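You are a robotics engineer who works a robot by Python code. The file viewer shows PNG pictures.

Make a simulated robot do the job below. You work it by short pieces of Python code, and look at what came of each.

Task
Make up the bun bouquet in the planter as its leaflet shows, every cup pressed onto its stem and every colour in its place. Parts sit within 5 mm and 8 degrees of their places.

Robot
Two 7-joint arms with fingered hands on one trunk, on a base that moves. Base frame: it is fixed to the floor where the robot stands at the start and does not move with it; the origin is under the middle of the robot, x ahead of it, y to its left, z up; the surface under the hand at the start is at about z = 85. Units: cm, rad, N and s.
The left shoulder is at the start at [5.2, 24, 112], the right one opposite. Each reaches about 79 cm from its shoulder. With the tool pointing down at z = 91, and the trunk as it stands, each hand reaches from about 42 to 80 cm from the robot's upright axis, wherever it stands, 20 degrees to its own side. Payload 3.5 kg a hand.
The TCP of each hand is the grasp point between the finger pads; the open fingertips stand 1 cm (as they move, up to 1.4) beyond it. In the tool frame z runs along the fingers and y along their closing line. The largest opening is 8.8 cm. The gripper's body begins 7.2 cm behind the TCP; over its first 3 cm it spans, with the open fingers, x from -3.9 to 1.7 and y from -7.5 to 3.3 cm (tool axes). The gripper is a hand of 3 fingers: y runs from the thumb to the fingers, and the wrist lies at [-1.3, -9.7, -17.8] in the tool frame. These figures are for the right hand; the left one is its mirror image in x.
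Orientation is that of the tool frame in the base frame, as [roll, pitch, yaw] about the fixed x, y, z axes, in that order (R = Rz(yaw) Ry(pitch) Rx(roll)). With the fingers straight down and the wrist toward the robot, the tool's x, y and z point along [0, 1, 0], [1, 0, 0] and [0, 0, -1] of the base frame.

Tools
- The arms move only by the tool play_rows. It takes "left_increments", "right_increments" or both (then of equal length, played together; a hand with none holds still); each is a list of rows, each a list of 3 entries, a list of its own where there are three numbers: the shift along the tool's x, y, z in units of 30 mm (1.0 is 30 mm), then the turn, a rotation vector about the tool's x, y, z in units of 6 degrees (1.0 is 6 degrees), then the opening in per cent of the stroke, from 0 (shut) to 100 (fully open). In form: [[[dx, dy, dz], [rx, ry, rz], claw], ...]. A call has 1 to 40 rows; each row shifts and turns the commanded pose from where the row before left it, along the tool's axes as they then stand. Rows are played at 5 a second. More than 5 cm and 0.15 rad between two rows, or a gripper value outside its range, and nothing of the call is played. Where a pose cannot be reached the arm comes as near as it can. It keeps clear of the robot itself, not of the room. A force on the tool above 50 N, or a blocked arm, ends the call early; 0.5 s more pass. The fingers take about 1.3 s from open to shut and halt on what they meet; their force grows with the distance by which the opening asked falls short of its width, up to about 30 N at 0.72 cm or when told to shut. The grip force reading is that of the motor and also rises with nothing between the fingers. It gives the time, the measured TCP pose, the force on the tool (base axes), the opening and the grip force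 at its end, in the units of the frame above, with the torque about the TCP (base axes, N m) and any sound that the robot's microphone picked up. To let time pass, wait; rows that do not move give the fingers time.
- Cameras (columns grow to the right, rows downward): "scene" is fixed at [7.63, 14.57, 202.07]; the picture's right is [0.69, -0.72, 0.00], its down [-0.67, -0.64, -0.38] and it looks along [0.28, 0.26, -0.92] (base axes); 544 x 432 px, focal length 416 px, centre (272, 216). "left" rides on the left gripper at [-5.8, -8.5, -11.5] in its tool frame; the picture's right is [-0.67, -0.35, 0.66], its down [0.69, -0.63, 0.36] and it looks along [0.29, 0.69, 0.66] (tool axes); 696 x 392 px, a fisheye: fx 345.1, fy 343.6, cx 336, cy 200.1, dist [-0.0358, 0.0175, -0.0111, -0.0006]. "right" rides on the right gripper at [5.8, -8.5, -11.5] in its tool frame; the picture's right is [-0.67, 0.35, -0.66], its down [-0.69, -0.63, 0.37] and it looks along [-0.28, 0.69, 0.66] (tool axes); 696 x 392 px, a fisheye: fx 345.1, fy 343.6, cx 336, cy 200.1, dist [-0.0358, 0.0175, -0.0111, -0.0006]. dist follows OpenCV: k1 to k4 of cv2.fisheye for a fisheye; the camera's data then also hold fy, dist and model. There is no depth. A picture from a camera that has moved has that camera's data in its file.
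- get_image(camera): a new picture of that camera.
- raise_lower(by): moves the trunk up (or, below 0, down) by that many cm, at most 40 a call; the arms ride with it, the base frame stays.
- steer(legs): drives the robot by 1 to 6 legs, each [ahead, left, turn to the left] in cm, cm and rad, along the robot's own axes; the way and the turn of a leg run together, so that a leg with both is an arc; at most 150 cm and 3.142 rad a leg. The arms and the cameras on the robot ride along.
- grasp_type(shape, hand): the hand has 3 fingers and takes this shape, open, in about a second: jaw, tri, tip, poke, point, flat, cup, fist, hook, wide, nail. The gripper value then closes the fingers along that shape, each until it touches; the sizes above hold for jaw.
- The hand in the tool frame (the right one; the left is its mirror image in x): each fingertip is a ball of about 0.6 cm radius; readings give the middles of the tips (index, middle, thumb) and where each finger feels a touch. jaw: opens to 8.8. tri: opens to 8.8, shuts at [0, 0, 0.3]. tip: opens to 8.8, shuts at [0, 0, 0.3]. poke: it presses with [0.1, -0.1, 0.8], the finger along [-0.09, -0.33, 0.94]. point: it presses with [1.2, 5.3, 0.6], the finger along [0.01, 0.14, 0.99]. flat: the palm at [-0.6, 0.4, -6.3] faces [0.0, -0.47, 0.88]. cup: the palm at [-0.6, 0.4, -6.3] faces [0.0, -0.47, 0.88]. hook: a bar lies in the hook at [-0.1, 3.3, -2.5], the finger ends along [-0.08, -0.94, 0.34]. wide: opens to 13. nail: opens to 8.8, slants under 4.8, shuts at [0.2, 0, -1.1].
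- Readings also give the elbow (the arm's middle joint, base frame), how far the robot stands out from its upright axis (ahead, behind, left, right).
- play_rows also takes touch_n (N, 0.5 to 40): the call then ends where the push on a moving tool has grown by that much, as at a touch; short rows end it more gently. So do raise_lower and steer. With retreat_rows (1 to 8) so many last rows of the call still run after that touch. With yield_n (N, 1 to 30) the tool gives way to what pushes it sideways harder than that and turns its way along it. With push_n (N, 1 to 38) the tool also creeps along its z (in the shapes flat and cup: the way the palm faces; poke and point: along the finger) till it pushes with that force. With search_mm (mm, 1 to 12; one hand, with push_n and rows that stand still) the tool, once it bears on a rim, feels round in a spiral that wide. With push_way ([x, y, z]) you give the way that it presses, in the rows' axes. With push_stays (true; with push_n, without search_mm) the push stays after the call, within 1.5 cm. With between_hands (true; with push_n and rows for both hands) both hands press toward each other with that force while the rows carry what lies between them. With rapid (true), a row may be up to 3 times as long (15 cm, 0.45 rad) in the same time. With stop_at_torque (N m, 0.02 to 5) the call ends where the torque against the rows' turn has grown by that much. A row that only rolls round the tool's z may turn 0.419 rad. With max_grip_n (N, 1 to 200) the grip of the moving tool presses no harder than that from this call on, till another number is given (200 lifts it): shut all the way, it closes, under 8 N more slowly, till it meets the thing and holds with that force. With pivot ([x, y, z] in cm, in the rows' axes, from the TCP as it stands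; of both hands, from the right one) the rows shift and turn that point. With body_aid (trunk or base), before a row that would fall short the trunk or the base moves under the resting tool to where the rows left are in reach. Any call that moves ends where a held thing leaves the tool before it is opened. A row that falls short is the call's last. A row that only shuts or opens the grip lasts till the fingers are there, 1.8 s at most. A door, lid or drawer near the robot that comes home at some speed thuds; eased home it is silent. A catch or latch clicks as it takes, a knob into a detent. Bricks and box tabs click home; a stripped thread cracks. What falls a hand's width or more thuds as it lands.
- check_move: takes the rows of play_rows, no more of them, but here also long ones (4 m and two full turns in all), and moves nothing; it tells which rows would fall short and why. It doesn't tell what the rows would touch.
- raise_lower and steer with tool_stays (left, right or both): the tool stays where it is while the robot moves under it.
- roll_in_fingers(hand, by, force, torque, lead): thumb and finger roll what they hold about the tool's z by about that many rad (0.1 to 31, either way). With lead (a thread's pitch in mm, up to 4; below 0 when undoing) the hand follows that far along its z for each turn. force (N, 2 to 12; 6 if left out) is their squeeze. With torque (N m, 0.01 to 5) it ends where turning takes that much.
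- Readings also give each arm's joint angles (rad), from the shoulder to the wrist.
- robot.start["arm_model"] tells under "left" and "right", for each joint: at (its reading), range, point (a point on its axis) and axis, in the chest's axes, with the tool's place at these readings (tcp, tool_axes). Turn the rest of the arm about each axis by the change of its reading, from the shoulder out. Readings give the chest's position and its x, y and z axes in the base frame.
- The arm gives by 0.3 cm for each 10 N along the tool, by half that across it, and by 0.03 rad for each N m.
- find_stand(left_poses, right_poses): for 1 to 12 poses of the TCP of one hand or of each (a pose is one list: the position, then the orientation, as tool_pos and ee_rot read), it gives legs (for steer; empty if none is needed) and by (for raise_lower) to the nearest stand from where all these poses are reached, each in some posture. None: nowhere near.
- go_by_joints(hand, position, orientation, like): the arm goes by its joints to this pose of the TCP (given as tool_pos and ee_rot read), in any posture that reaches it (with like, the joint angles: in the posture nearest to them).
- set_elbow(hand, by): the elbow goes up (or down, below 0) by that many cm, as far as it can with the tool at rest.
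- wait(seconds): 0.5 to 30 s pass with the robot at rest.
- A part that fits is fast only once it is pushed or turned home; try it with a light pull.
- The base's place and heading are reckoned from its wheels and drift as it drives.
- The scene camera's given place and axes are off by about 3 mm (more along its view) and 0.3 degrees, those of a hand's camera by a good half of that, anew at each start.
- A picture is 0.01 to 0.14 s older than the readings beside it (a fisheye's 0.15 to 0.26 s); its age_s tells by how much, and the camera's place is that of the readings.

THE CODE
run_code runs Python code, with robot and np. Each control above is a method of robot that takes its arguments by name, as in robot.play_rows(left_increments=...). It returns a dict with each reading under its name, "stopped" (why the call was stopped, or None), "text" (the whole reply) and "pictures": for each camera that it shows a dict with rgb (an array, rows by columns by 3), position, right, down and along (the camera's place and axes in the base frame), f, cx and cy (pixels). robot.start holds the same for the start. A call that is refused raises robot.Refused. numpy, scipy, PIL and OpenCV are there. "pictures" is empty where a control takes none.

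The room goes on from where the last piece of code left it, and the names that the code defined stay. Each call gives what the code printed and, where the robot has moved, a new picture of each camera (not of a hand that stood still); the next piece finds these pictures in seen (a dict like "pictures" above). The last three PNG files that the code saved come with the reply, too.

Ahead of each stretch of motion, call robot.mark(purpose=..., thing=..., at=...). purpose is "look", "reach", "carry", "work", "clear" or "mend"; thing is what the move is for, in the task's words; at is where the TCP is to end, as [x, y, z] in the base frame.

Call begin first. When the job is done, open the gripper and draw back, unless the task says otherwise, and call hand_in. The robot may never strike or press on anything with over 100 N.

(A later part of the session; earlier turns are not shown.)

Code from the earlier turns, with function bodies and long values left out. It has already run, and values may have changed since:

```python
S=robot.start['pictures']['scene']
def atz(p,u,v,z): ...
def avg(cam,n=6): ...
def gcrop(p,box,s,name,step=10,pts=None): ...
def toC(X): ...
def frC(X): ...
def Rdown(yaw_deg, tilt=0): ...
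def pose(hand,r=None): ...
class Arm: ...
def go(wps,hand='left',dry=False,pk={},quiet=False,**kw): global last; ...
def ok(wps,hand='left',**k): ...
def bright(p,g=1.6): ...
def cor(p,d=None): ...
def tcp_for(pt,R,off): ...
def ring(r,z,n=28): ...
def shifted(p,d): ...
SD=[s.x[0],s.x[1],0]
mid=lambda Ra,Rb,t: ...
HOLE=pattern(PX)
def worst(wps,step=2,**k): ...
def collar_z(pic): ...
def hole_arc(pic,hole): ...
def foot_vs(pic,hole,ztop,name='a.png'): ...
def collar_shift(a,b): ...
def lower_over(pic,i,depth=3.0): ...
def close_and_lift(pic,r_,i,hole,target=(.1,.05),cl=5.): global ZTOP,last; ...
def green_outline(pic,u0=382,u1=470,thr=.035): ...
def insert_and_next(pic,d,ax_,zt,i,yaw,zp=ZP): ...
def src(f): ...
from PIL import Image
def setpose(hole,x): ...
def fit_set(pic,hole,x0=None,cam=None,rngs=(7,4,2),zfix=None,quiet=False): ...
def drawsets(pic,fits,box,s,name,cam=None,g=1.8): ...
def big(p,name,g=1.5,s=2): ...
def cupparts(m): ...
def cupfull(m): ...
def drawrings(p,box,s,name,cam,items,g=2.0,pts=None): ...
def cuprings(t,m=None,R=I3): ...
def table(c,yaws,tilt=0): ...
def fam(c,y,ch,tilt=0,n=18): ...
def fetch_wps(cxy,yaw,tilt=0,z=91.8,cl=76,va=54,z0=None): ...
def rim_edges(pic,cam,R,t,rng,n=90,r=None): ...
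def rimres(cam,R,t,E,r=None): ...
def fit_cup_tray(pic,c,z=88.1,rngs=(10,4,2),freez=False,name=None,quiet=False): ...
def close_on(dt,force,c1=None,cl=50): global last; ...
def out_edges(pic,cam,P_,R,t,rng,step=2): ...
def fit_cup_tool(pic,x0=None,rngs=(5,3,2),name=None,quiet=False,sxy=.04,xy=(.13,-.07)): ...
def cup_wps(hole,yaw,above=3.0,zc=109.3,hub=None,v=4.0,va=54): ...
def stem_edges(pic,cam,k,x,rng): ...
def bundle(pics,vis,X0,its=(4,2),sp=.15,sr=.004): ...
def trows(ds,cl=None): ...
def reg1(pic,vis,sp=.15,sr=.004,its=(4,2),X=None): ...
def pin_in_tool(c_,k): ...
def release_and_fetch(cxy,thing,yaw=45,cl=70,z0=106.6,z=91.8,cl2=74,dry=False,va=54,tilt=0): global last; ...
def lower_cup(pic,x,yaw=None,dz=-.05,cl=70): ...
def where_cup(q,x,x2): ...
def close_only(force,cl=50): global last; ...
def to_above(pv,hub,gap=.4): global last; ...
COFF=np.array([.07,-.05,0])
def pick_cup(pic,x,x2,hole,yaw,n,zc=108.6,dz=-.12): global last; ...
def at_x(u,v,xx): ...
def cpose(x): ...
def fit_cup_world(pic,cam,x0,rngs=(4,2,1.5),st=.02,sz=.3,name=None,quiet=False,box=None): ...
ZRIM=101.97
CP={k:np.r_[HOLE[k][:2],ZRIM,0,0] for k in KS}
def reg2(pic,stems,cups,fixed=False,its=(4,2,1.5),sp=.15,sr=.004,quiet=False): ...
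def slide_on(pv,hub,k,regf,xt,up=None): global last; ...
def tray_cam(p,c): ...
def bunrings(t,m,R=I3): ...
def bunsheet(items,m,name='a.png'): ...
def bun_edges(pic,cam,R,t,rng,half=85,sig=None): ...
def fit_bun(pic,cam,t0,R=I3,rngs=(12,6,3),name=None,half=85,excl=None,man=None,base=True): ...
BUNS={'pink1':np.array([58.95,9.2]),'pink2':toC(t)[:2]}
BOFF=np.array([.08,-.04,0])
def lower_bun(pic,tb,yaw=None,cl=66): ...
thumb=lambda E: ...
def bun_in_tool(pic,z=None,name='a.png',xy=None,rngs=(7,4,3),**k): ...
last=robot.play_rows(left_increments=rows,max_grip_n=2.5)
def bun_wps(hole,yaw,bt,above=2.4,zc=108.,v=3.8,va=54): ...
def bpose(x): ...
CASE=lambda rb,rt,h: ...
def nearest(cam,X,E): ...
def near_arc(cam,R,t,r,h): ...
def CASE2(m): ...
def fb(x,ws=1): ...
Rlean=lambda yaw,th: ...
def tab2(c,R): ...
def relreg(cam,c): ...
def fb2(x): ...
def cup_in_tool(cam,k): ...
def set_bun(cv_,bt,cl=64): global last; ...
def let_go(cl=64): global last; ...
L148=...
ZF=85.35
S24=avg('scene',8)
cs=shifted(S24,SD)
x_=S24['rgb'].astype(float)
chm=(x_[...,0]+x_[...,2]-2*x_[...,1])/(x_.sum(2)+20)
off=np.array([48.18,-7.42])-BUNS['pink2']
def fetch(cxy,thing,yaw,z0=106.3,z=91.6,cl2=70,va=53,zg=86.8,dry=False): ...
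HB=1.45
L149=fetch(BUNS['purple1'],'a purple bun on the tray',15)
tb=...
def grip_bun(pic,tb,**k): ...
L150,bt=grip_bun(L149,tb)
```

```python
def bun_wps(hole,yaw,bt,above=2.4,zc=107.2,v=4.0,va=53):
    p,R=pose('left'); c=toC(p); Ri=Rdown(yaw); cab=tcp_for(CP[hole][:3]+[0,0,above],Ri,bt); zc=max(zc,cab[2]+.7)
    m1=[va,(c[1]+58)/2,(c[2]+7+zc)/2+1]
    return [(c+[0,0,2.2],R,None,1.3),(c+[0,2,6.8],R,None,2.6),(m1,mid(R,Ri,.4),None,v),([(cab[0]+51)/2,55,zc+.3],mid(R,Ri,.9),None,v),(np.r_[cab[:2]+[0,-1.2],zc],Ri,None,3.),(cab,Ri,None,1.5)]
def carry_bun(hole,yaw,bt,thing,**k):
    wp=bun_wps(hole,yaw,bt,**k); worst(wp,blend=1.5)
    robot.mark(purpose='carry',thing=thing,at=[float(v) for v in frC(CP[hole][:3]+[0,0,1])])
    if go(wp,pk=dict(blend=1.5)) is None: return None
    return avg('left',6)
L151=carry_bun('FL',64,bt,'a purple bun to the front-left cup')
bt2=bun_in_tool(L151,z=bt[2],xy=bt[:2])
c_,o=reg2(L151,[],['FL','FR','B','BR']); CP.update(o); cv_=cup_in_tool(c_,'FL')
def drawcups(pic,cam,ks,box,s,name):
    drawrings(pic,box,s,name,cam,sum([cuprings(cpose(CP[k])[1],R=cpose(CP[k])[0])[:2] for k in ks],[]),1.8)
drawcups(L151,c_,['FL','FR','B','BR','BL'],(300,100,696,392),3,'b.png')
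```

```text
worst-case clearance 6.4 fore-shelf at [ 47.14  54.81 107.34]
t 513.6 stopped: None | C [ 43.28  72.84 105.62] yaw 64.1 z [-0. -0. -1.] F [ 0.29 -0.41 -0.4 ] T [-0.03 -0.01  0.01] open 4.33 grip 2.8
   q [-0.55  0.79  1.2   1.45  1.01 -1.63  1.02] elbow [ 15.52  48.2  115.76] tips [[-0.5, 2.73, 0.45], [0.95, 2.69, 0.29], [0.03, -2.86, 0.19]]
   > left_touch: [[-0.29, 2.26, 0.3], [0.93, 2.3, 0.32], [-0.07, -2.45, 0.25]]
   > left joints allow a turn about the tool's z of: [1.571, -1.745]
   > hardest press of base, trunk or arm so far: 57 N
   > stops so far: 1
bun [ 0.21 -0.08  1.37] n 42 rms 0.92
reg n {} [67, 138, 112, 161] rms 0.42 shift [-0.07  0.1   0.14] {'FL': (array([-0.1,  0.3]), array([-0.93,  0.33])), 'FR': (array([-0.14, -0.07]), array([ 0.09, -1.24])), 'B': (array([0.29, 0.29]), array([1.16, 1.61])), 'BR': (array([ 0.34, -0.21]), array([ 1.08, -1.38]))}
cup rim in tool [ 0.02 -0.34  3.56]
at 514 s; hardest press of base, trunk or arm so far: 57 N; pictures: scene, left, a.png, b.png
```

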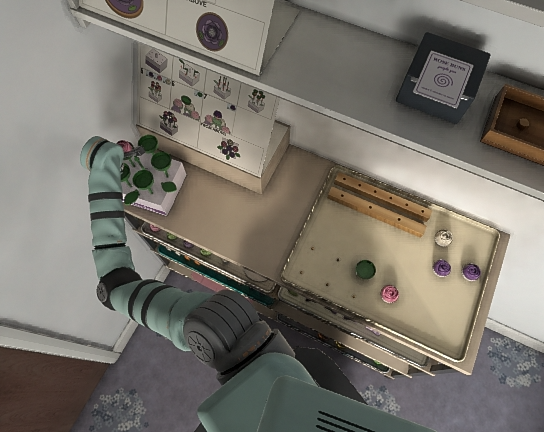

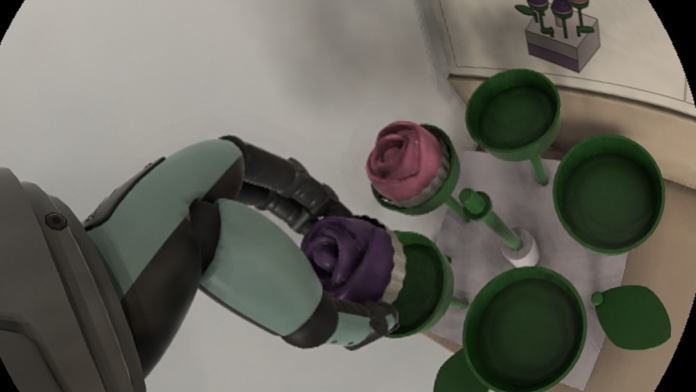

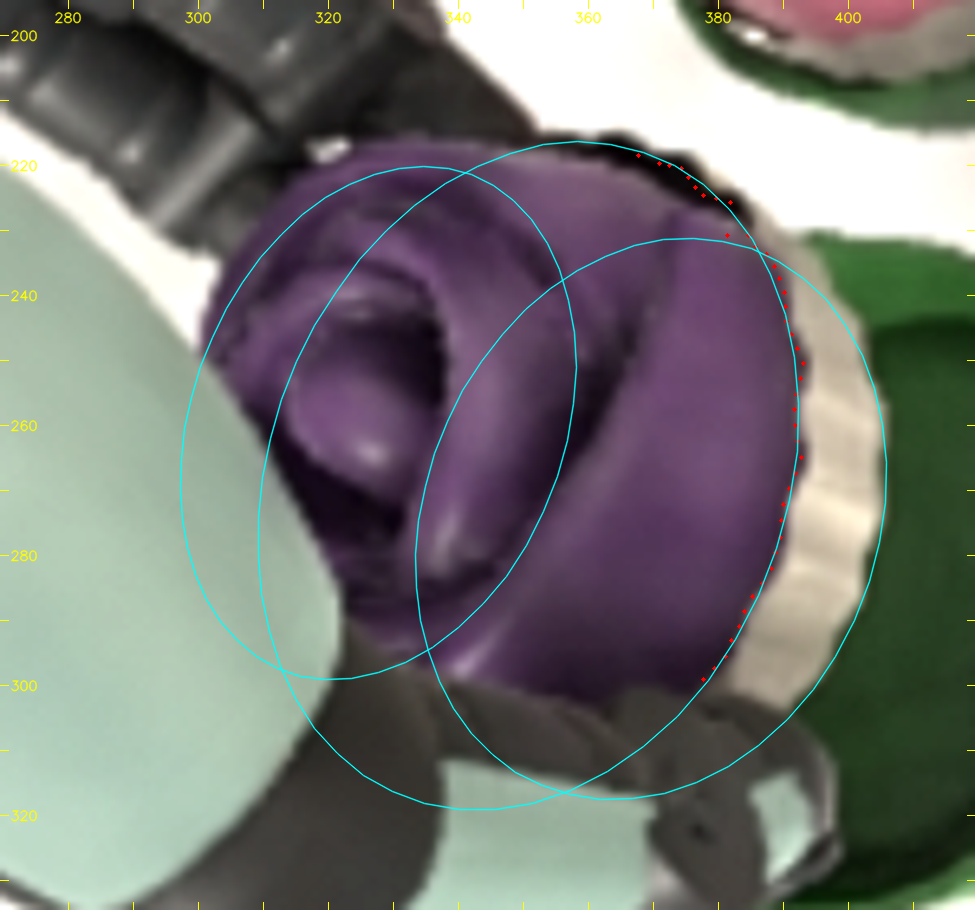

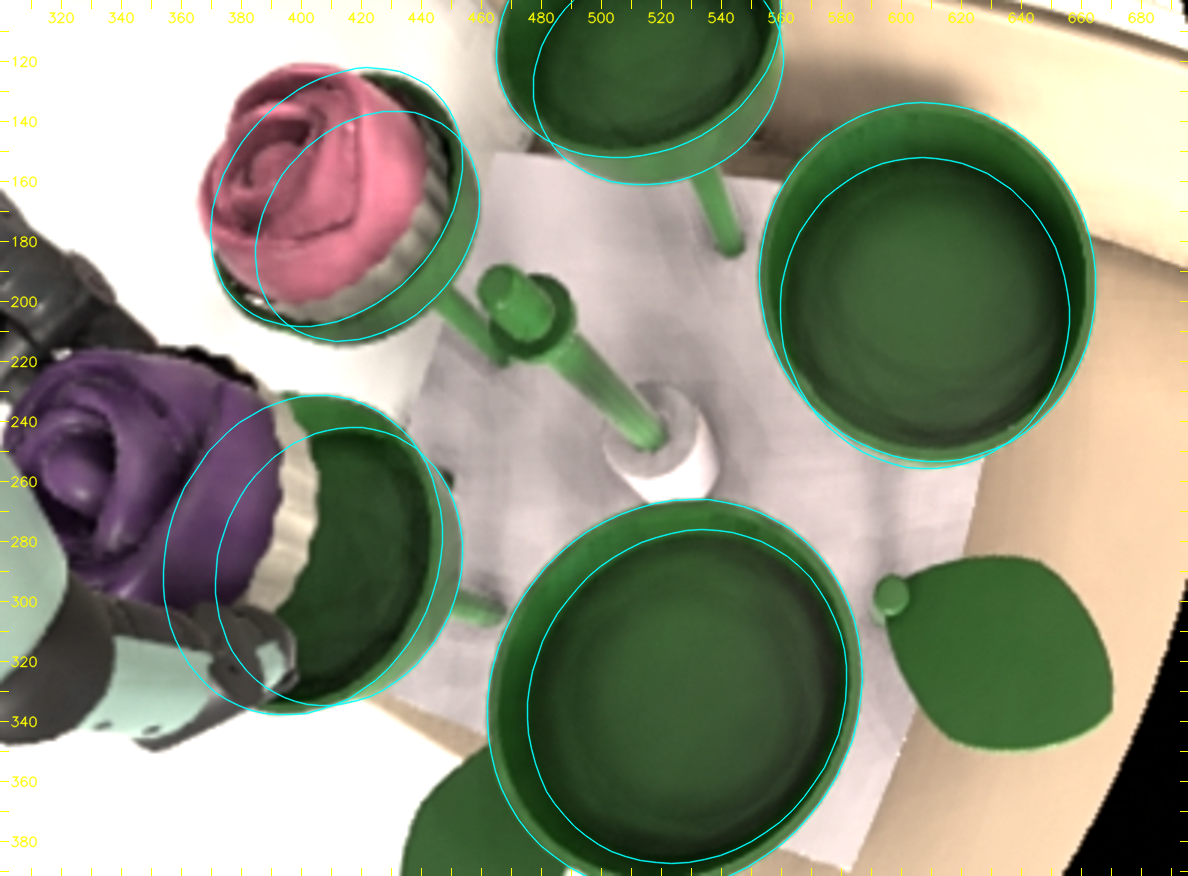

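```python
print('BL bun', end=' '); tBL=fit_bun(L151,c_,frC(np.r_[CP['BL'][:2],ZRIM-1.15]),rngs=(5,3)); print(CP['BL'][:2])
def place_bun(hole,cv_,bt,refs,cl=64):
    robot.mark(purpose='carry',thing='the bun into its cup',at=[float(v) for v in frC(CP[hole][:3]+[0,0,1])])
    q=to_above(cv_,bt,gap=.35); c_,o=reg2(q,[],refs,fixed=True); v=cup_in_tool(c_,hole)
    if np.linalg.norm((v-bt)[:2])>.4 or not .1<(v-bt)[2]<.7: return q,False
    q=set_bun(v,bt); c_,o=reg2(q,[],refs,fixed=True); v=cup_in_tool(c_,hole)
    if v[2]<1.22 and np.linalg.norm(v[:2]-bt[:2])<.25: return let_go(cl),True
    return q,False
L152,done=place_bun('FL',cv_,np.array([.22,-.06,1.37]),['FR','B','BR']); print(done)
```

```text
BL bun bun [ 49.41  75.57 100.82] n 62 rms 0.67
[49.54 75.56]
move [-0.2  -0.28  1.84]
reg n {} [151, 127, 174] rms 0.35 shift [0.07 0.1  0.09] {'FR': (array([-0.14, -0.07]), array([ 0.01, -1.25])), 'B': (array([0.29, 0.29]), array([1.16, 1.56])), 'BR': (array([ 0.34, -0.21]), array([ 1.09, -1.42]))}
cup rim in tool [ 0.32 -0.01  1.7 ]
t 516.0 stopped: None | C [ 43.21  72.66 103.01] yaw 64.1 z [ 0. -0. -1.] F [-0.5  -0.58  0.  ] T [-0.01  0.01  0.04] open 4.33 grip 2.1
   q [-0.53  0.75  1.16  1.44  0.96 -1.56  1.  ] elbow [ 15.46  47.58 114.32] tips [[-0.5, 2.73, 0.45], [0.95, 2.69, 0.29], [0.03, -2.86, 0.19]]
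   > left_touch: [[-0.37, 2.25, 0.37], [0.93, 2.26, 0.24], [-0.01, -2.35, 0.21]]
   > left joints allow a turn about the tool's z of: [1.396, -1.745]
   > hardest press of base, trunk or arm so far: 57 N
   > stops so far: 1
reg n {} [159, 134, 179] rms 0.42 shift [-0.13  0.14  0.19] {'FR': (array([-0.14, -0.07]), array([-0.01, -1.25])), 'B': (array([0.29, 0.28]), array([1.14, 1.5 ])), 'BR': (array([ 0.34, -0.21]), array([ 1.1 , -1.42]))}
cup rim in tool [ 0.13 -0.07  1.1 ]
t 517.2 stopped: None | C [ 43.2   72.66 103.03] yaw 64.1 z [ 0. -0. -1.] F [0.53 0.36 0.9 ] T [-0.02 -0.02  0.03] open 5.48 grip 0.1
   q [-0.53  0.75  1.16  1.44  0.96 -1.56  1.  ] elbow [ 15.46  47.58 114.32] tips [[-0.52, 3.39, 0.44], [1.03, 3.39, 0.28], [0.02, -3.35, 0.2]]
   > left joints allow a turn about the tool's z of: [1.396, -1.745]
   > hardest press of base, trunk or arm so far: 57 N
   > stops so far: 1
True
at 517 s; hardest press of base, trunk or arm so far: 57 N; pictures: scene, left, a.png, b.png
```

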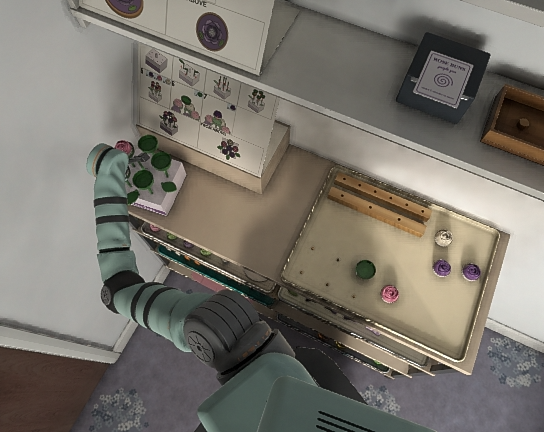

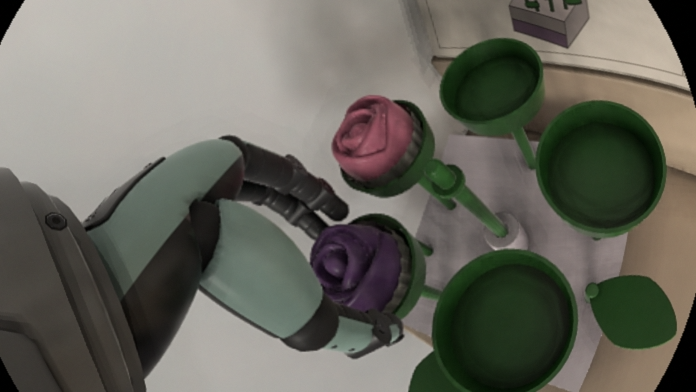

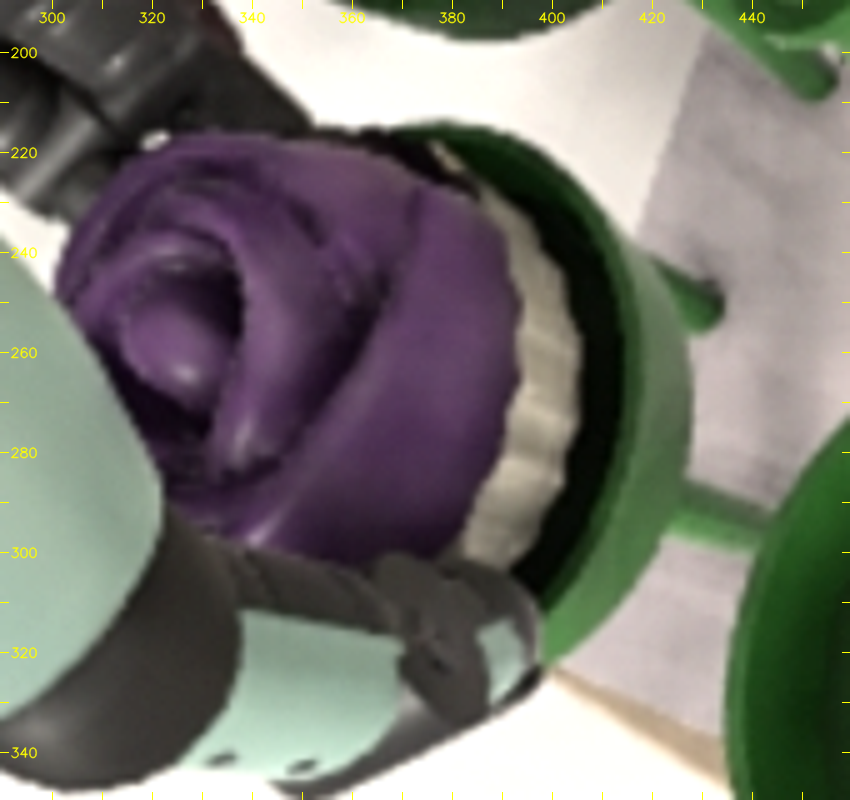

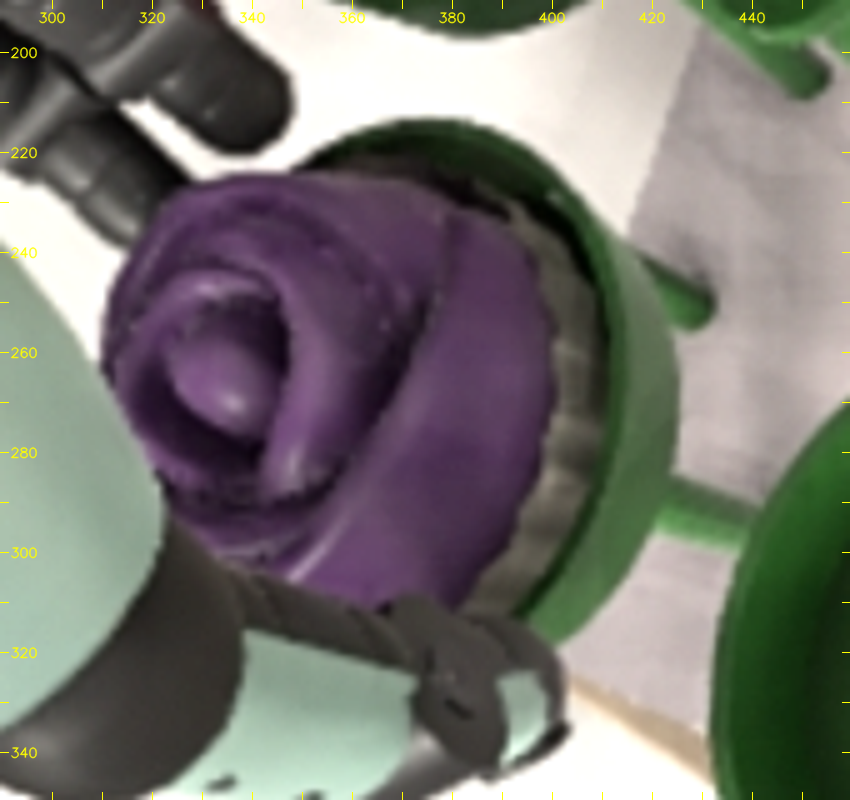

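```python
for k in ('purple2','purple3'): BUNS[k+'_hc']=toC(fit_bun(L149,cor(L149),frC(np.r_[BUNS[k],ZF]),rngs=(8,4)))[:2]
L153=fetch(BUNS['purple2'],'a purple bun on the tray',-15,va=56)
thumb2=lambda E:(E[:,1]>312)&(E[:,0]<415)
if L153: tb=fit_bun(L153,cor(L153),frC(np.r_[BUNS['purple2'],ZF]),name='a.png',excl=thumb2); S22=avg('scene',6); gcrop(bright(S22,1.3),(95,125,205,225),9,'c.png')
```

```text
bun [ 61.71 -18.14  85.35] n 70 rms 0.39
bun [ 64.16 -26.01  85.35] n 68 rms 0.47
worst-case clearance 5.4 fore-shelf at [58.8   0.76 97.68]
(True, 29)
t 523.9 stopped: None | C [ 61.75 -18.3   91.57] yaw -15.0 z [-0. -0. -1.] F [ 0.98 -0.21  0.4 ] T [-0.01  0.01 -0.03] open 6.07 grip 0.0
   q [ 0.81  0.15 -0.66  1.03  0.48 -1.39  1.38] elbow [ 39.04  11.22 111.86] tips [[-0.55, 3.59, 0.44], [0.96, 3.51, 0.34], [-0.04, -3.71, 0.18]]
   > left joints allow a turn about the tool's z of: [1.396, -0.698]
   > hardest press of base, trunk or arm so far: 57 N
   > stops so far: 1
bun [ 61.58 -18.1   85.35] n 55 rms 0.50
at 524 s; hardest press of base, trunk or arm so far: 57 N; pictures: scene, left, a.png, c.png
```

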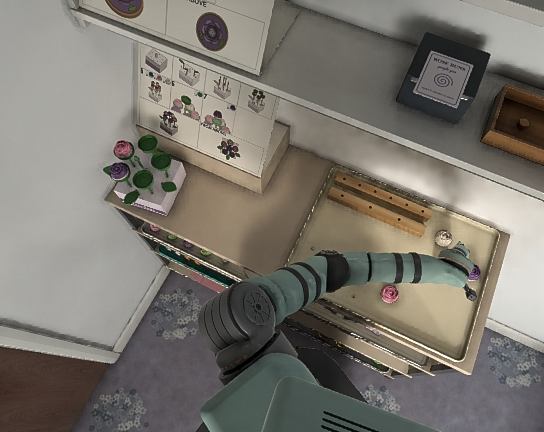

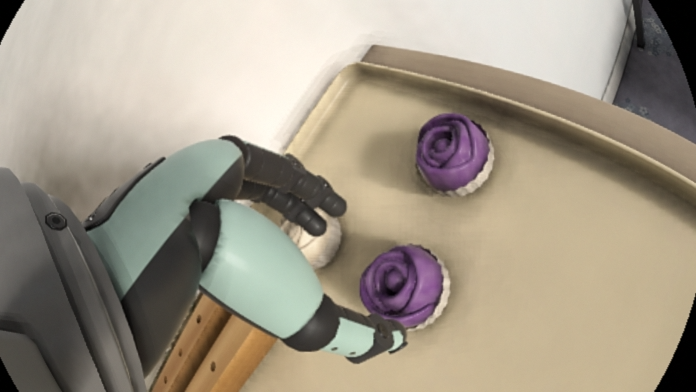

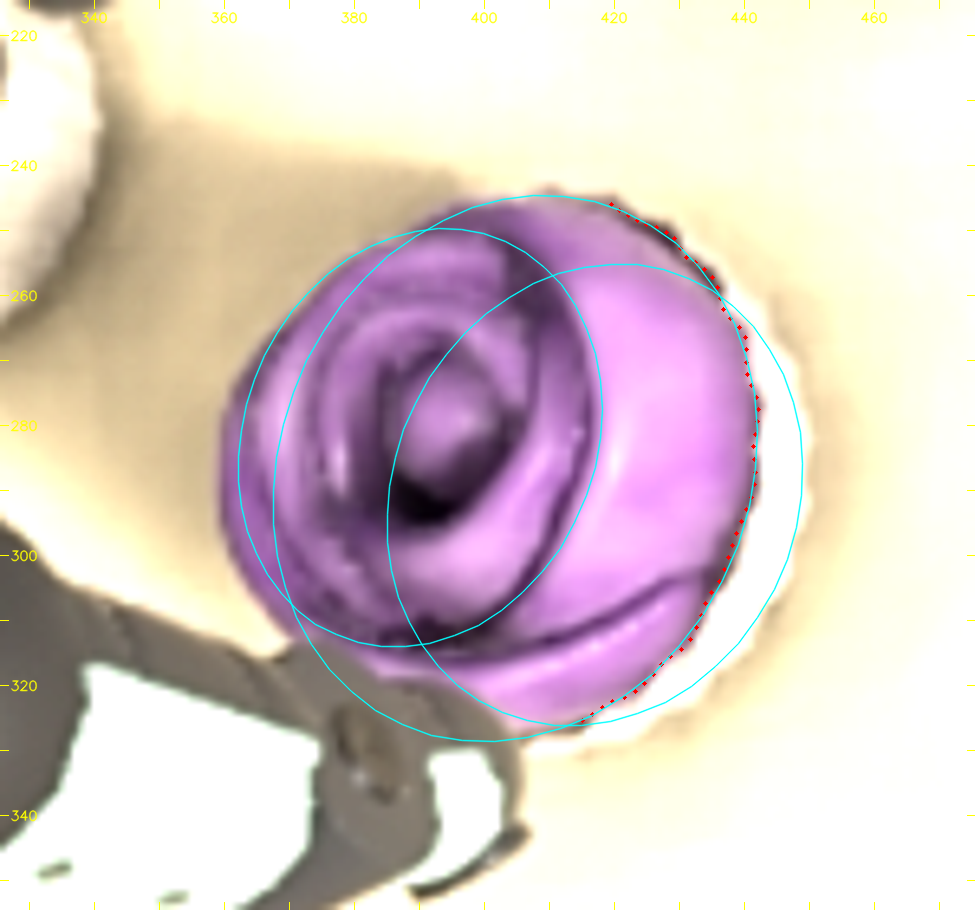

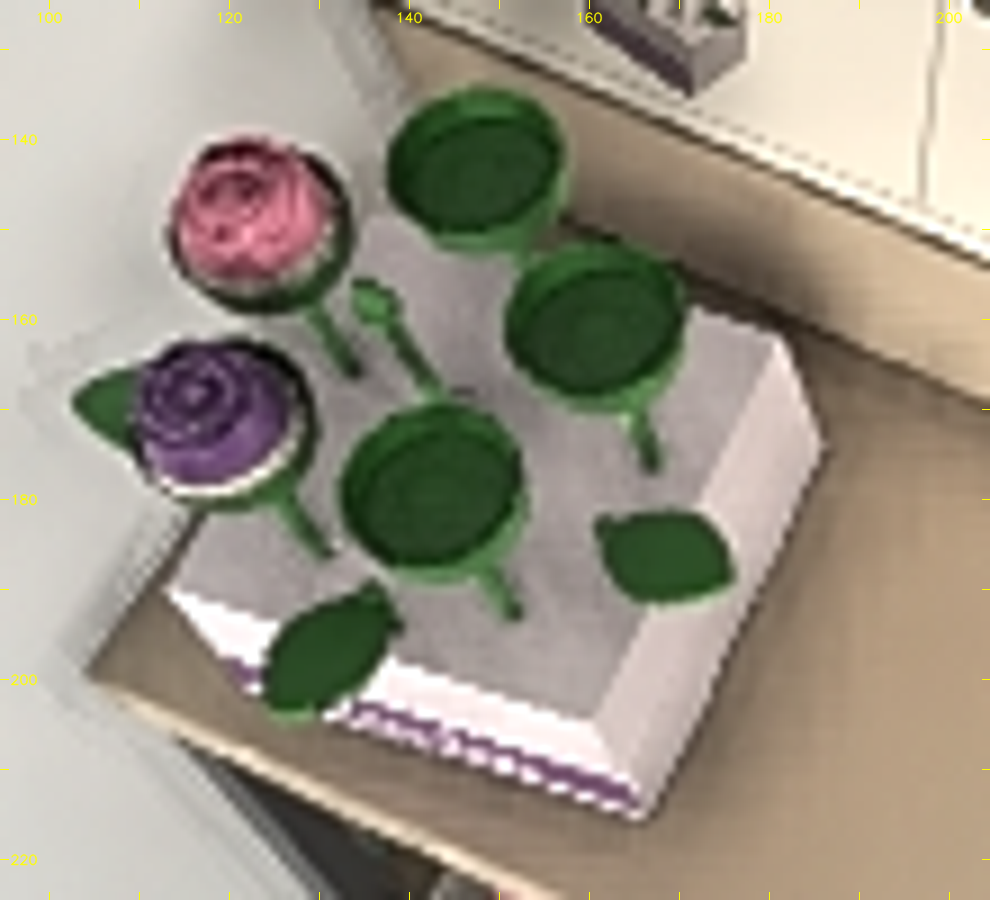

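```python
def square():
    t=np.array(last['left_fingertips'],float)
    try: u=np.array(last['left_touch'],float)
    except Exception: return False
    print('touch below tips',(u-t)[:,2]); return u.shape==(3,3) and (u-t)[:,2].mean()<.1 and last['left_opening']>4.15
L154,bt=grip_bun(L153,tb)
if bt is not None and square() and 1.15<bt[2]<1.6:
    L155=carry_bun('FR',25,bt,'a purple bun to the front-right cup',zc=106.3,va=55)
    bt2=bun_in_tool(L155,z=bt[2],xy=bt[:2])
    c_,o=reg2(L155,[],['FR','BR']); CP.update(o); cv_=cup_in_tool(c_,'FR'); drawcups(L155,c_,['FL','FR','B','BR'],(250,80,646,392),3,'c.png')
```

```text
t 525.2 stopped: None | C [ 61.57 -18.26  86.99] yaw -15.0 z [-0. -0. -1.] F [-0.66 -0.1   0.  ] T [-0.02 -0.   -0.03] open 5.96 grip 0.0
   q [ 0.82  0.11 -0.71  0.85  0.4  -1.19  1.37] elbow [ 38.46  10.02 111.91] tips [[-0.55, 3.59, 0.44], [0.96, 3.51, 0.34], [-0.04, -3.71, 0.18]]
   > left joints allow a turn about the tool's z of: [1.047, -0.524]
   > hardest press of base, trunk or arm so far: 57 N
   > stops so far: 1
bun [ 0.08 -0.04  1.56] n 40 rms 0.56
off [0.   0.   0.11]
t 526.3 stopped: None | C [ 61.59 -18.25  87.  ] yaw -15.0 z [-0. -0. -1.] F [ 0.17 -0.47 -0.4 ] T [0.02 0.   0.  ] open 4.45 grip 2.3
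   q [ 0.82  0.11 -0.71  0.85  0.4  -1.19  1.37] elbow [ 38.46  10.02 111.91] tips [[-0.47, 2.88, 0.37], [0.95, 2.89, 0.45], [-0.08, -2.87, 0.26]]
   > left_touch: [[-0.41, 2.44, 0.37], [0.73, 2.38, 0.3], [0.01, -2.29, 0.16]]
   > left joints allow a turn about the tool's z of: [1.047, -0.524]
   > hardest press of base, trunk or arm so far: 57 N
   > stops so far: 1
bun [0.11 0.14 1.57] n 41 rms 0.69
touch below tips [ 0.   -0.15 -0.1 ]
worst-case clearance 5.2 fore-shelf at [58.63 -0.03 97.18]
t 533.1 stopped: None | C [ 43.89  65.49 105.83] yaw 24.7 z [-0. -0. -1.] F [-0.51  0.37 -0.4 ] T [ 0.    0.   -0.01] open 4.32 grip 2.6
   q [-0.83  0.77  1.1   1.63  1.47 -1.33  0.42] elbow [  9.59  49.28 119.39] tips [[-0.46, 2.84, 0.37], [1.01, 2.78, 0.35], [-0.08, -2.87, 0.26]]
   > left_touch: [[-0.4, 2.43, 0.19], [0.78, 2.42, 0.28], [0.13, -2.32, 0.2]]
   > left joints allow a turn about the tool's z of: [1.745, -1.745]
   > hardest press of base, trunk or arm so far: 57 N
   > stops so far: 1
bun [0.2  0.07 1.57] n 36 rms 0.80
reg n {} [62, 112] rms 0.46 shift [-0.01  0.04 -0.04] {'FR': (array([-0.11, -0.14]), array([-0.27, -1.7 ])), 'BR': (array([ 0.34, -0.28]), array([ 1.9 , -1.02]))}
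cup rim in tool [0.09 0.1  3.86]
at 533 s; hardest press of base, trunk or arm so far: 57 N; pictures: scene, left, b.png, a.png, c.png
```

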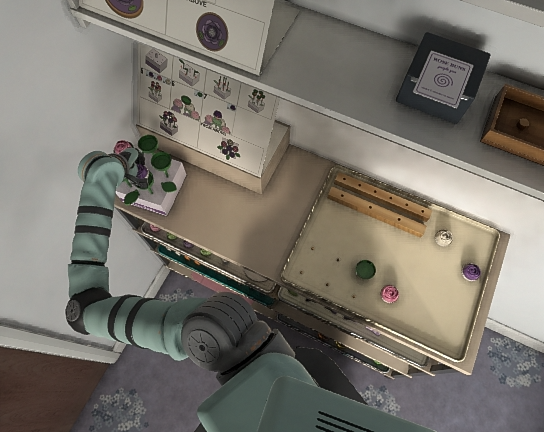

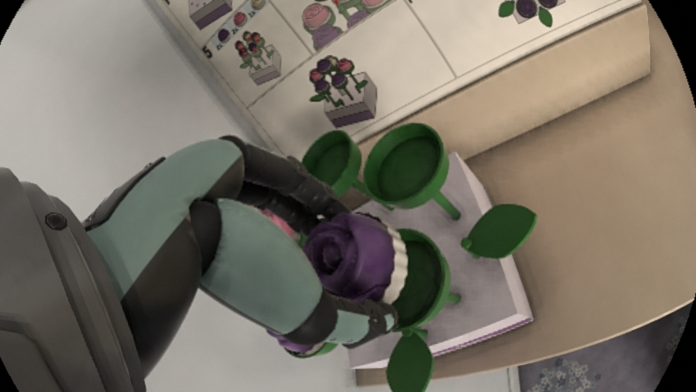

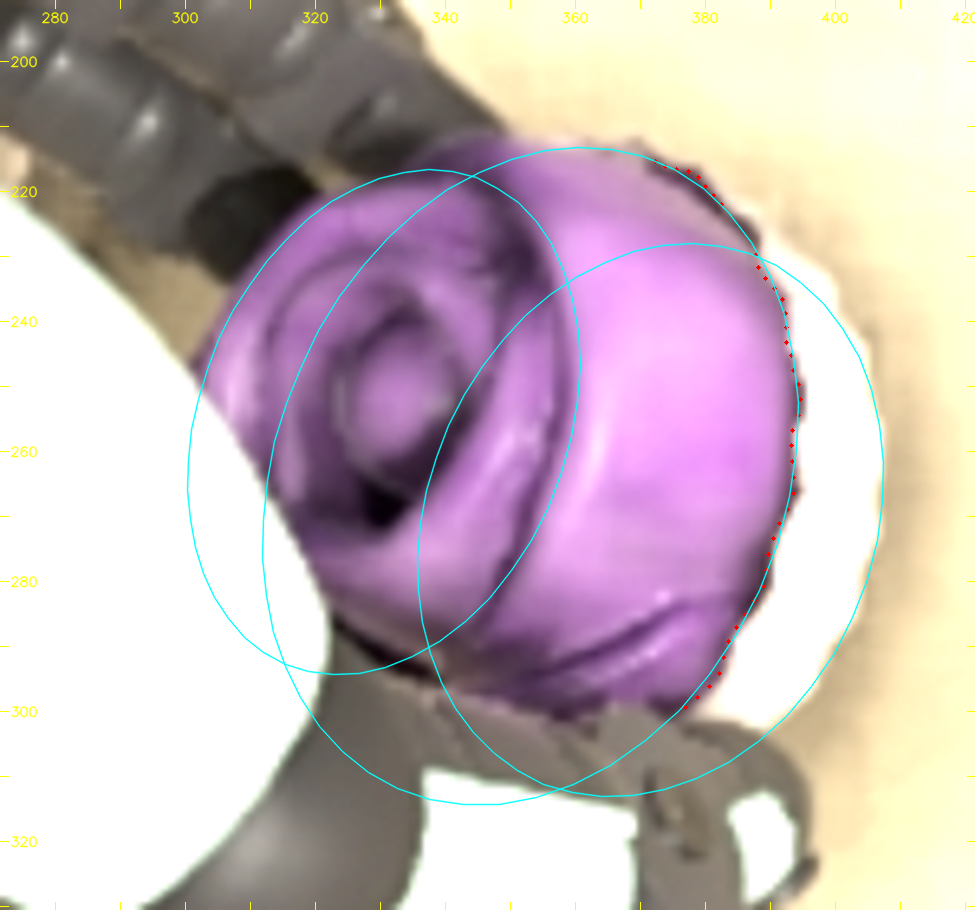

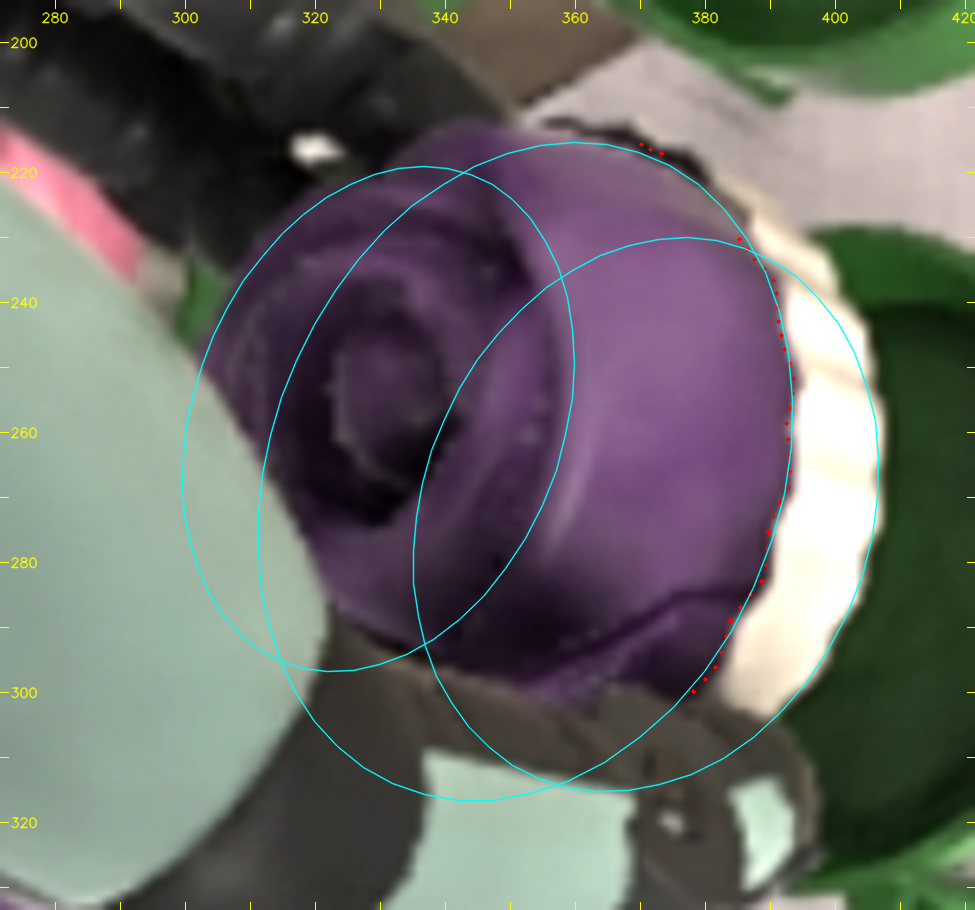

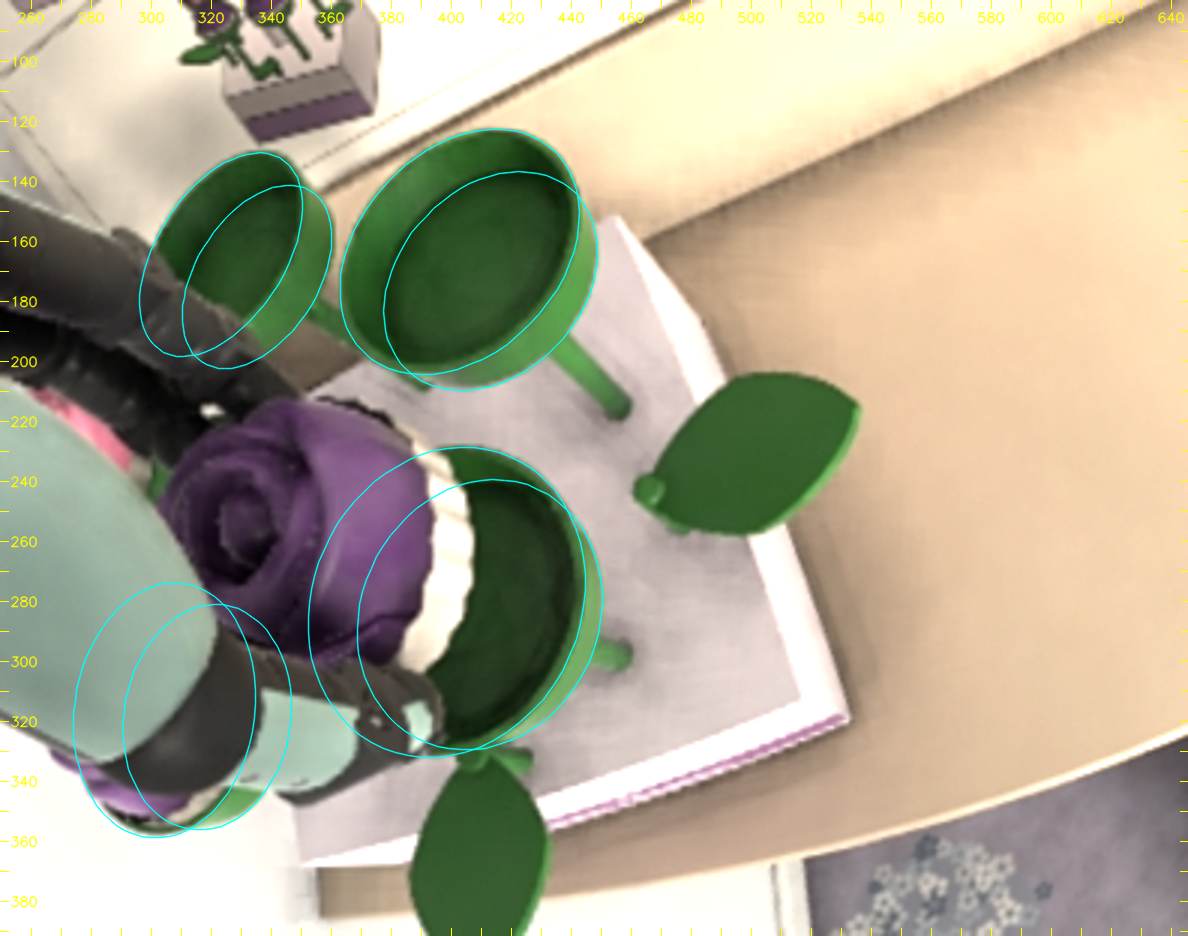

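```python
L156,done=place_bun('FR',cv_,np.array([.16,.06,1.53]),['BR','B']); print(done)
```

```text
move [-0.07  0.04  1.98]
reg n {} [108, 50] rms 0.61 shift [-0.02 -0.14  0.12] {'BR': (array([ 0.34, -0.26]), array([ 1.78, -1.12])), 'B': (array([0.29, 0.28]), array([1.17, 1.56]))}
cup rim in tool [0.3  0.04 1.9 ]
t 535.8 stopped: stopped in row 4 (left hand): the force on the tool changed by as much as was asked; the commanded pose now lies on the row's line, as far along as the tool got | C [ 43.7   65.38 103.02] yaw 24.7 z [-0. -0. -1.] F [-0.44 -0.39  0.5 ] T [-0.   -0.01 -0.02] open 4.32 grip 2.7
   q [-0.77  0.73  1.07  1.6   1.42 -1.3   0.37] elbow [  9.65  48.55 117.49] tips [[-0.46, 2.84, 0.37], [1.01, 2.78, 0.35], [-0.08, -2.87, 0.26]]
   > left_touch: [[-0.48, 2.39, 0.22], [0.85, 2.42, 0.46], [0.17, -2.29, 0.24]]
   > left joints allow a turn about the tool's z of: [1.571, -2.618]
   > hardest press of base, trunk or arm so far: 57 N
   > stops so far: 1
   > stopped in row 4 (left hand): the force on the tool changed by as much as was asked; the commanded pose now lies on the row's line, as far along as the tool got
reg n {} [103, 54] rms 0.55 shift [-0.01 -0.14  0.06] {'BR': (array([ 0.34, -0.27]), array([ 1.74, -1.1 ])), 'B': (array([0.29, 0.28]), array([1.16, 1.57]))}
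cup rim in tool [0.12 0.21 1.1 ]
t 537.0 stopped: None | C [ 43.69  65.35 103.05] yaw 24.7 z [-0. -0. -1.] F [ 0.79 -0.15  0.5 ] T [ 0.01 -0.03 -0.01] open 5.64 grip 0.1
   q [-0.77  0.73  1.07  1.6   1.42 -1.3   0.37] elbow [  9.65  48.55 117.49] tips [[-0.55, 3.41, 0.33], [1.04, 3.46, 0.38], [-0.01, -3.55, 0.22]]
   > left joints allow a turn about the tool's z of: [1.571, -2.618]
   > hardest press of base, trunk or arm so far: 57 N
   > stops so far: 1
True
at 537 s; hardest press of base, trunk or arm so far: 57 N; pictures: scene, left, a.png, b.png
```

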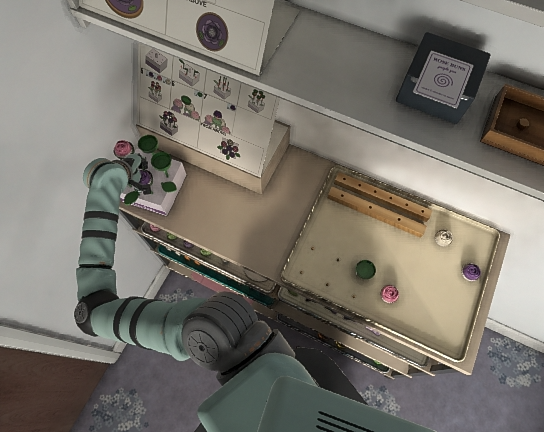

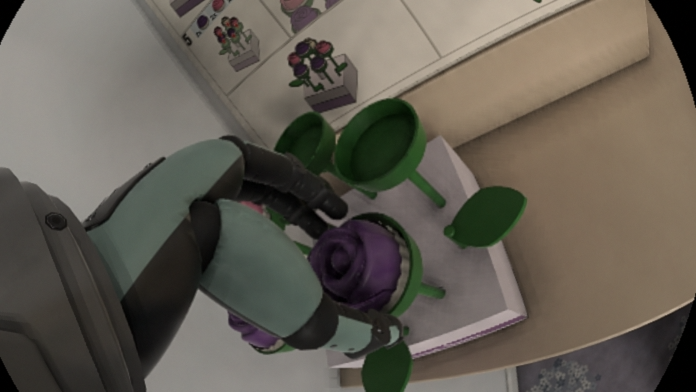

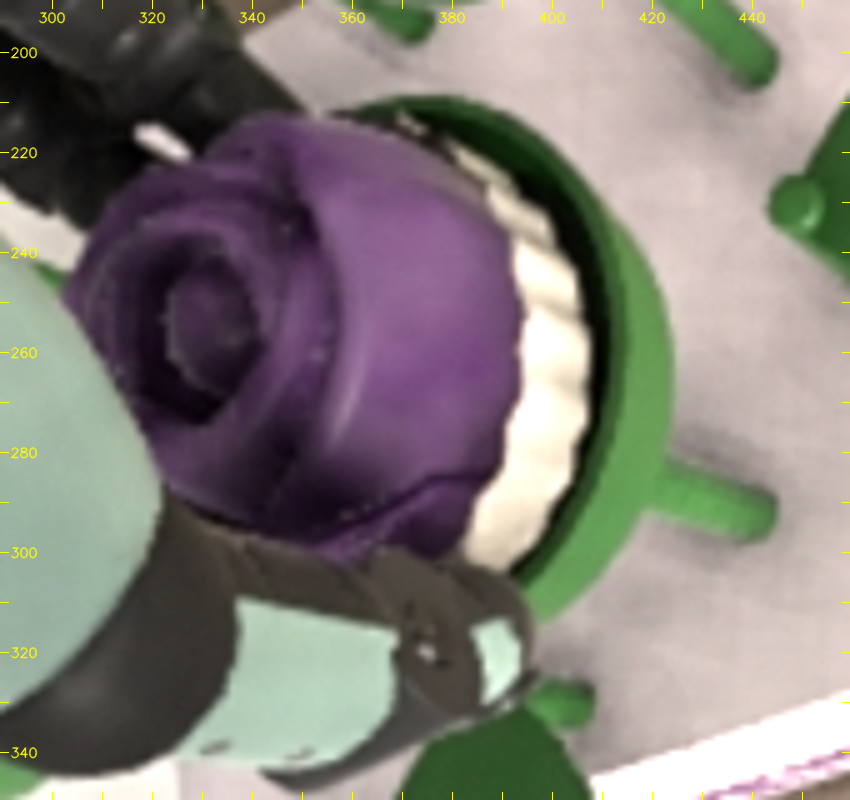

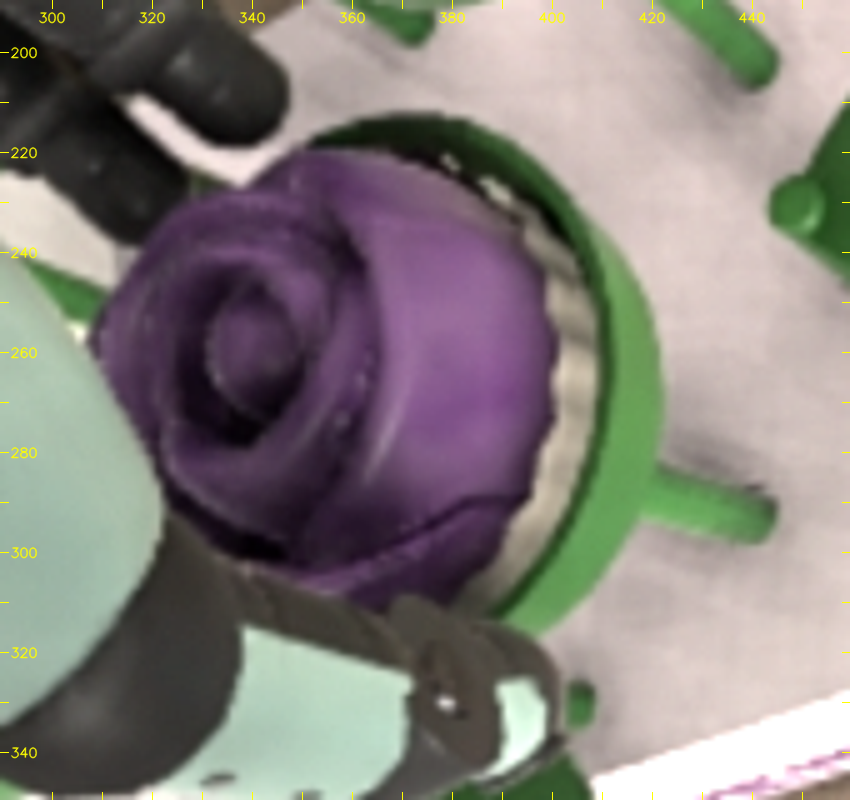

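```python
import inspect
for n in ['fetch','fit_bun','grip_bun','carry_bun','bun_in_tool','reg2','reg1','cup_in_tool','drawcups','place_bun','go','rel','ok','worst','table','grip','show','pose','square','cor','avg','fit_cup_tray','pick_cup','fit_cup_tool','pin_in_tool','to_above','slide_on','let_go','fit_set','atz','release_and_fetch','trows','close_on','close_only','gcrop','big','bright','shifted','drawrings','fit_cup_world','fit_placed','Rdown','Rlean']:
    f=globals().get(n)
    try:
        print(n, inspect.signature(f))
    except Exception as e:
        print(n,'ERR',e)
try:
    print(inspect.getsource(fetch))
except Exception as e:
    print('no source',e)
print(pose())
print(HOLE); print(CP); print(BUNS)
S=robot.get_image(camera='scene')['pictures']['scene']
L=robot.get_image(camera='left')['pictures']['left']
from PIL import Image
Image.fromarray(S['rgb']).resize((1088,864),Image.LANCZOS).save('a.png')
Image.fromarray(L['rgb']).resize((1392,784),Image.LANCZOS).save('b.png')
```

```text
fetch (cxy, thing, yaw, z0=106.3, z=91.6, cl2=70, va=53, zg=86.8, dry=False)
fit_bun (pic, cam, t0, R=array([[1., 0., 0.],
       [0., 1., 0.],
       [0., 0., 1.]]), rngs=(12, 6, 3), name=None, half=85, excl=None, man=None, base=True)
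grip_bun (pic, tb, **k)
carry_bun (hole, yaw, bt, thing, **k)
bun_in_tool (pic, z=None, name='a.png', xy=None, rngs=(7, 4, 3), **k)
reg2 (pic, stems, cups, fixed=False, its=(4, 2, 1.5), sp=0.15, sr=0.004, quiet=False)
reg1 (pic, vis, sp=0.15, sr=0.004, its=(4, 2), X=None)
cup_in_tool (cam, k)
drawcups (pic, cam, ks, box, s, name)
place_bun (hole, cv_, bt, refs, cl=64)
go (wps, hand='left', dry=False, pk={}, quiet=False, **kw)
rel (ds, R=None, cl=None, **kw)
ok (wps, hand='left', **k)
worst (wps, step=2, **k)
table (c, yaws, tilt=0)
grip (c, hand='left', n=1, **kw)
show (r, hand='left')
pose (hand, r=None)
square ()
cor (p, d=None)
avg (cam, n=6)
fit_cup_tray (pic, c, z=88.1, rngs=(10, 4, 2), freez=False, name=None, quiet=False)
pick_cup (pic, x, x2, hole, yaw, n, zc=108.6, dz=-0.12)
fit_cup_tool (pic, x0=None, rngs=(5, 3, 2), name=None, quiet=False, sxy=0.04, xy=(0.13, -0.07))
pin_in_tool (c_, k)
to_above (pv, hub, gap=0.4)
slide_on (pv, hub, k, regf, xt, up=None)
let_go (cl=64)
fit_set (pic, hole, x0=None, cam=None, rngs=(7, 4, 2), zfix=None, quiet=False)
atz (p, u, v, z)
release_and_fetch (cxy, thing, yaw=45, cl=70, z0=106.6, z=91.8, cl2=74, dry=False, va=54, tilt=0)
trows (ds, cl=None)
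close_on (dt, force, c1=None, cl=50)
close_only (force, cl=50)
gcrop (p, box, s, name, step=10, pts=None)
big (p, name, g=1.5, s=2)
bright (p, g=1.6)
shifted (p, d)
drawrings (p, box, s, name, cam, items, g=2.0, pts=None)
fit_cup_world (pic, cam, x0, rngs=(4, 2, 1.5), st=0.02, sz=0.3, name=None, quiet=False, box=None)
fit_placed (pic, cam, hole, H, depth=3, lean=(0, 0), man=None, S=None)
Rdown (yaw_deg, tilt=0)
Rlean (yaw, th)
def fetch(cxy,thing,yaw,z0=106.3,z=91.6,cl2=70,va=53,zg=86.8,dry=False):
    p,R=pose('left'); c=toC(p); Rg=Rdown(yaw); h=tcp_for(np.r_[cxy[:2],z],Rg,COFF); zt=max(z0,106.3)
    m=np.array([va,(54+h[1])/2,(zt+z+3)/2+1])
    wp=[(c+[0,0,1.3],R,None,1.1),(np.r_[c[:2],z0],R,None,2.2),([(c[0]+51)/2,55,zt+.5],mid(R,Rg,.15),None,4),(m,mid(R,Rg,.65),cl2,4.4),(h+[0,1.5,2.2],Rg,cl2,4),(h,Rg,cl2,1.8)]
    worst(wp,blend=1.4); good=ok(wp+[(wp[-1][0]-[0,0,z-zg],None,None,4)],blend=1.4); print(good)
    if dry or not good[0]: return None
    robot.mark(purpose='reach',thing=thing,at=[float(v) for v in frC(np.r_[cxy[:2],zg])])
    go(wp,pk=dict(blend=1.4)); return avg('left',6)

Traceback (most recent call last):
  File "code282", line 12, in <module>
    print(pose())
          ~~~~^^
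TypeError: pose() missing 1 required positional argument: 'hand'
at 537 s; hardest press of base, trunk or arm so far: 57 N; pictures: none, as the robot has not moved
```

```python
print(pose('left'))
print(HOLE); print(CP); print(BUNS); print(COFF,HB)
S=robot.get_image(camera='scene')['pictures']['scene']
L=robot.get_image(camera='left')['pictures']['left']
from PIL import Image
Image.fromarray(S['rgb']).resize((1088,864),Image.LANCZOS).save('a.png')
Image.fromarray(L['rgb']).resize((1392,784),Image.LANCZOS).save('b.png')
```

```text
(array([ 21.89,  75.5 , 103.05]), array([[-0.67,  0.74,  0.  ],
       [ 0.74,  0.67, -0.  ],
       [-0.  , -0.  , -1.  ]]))
{'B': array([53.92, 70.34, 92.95]), 'BR': array([50.67, 64.45, 92.95]), 'FR': array([44.07, 65.71, 92.95]), 'FL': array([43.23, 72.38, 92.95]), 'BL': array([49.31, 75.24, 92.95]), 'lR': array([47.05, 63.41, 92.95]), 'lF': array([41.96, 68.83, 92.95]), 'lL': array([45.55, 75.35, 92.95]), 'C': array([48.24, 69.62, 95.98])}
{'B': array([ 54.21,  70.62, 101.97,   0.02,   0.03]), 'BR': array([ 51.01,  64.17, 101.97,   0.03,  -0.02]), 'FR': array([ 43.96,  65.56, 101.97,  -0.  ,  -0.03]), 'FL': array([ 43.13,  72.67, 101.97,  -0.02,   0.01]), 'BL': array([ 49.54,  75.56, 101.97,   0.02,  -0.  ]), 'C': array([ 48.24,  69.62, 106.03,   0.  ,   0.  ])}
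{'pink1': array([58.95,  9.2 ]), 'pink2': array([48.18, -7.42]), 'purple1': array([ 45.46, -15.69]), 'purple2': array([ 61.65, -18.25]), 'purple3': array([ 64.16, -26.16]), 'white': array([ 70.45, -16.03]), 'purple2_hc': array([ 61.71, -18.14]), 'purple3_hc': array([ 64.16, -26.01])}
[ 0.07 -0.05  0.  ] 1.45
at 537 s; hardest press of base, trunk or arm so far: 57 N; pictures: a.png, b.png
```

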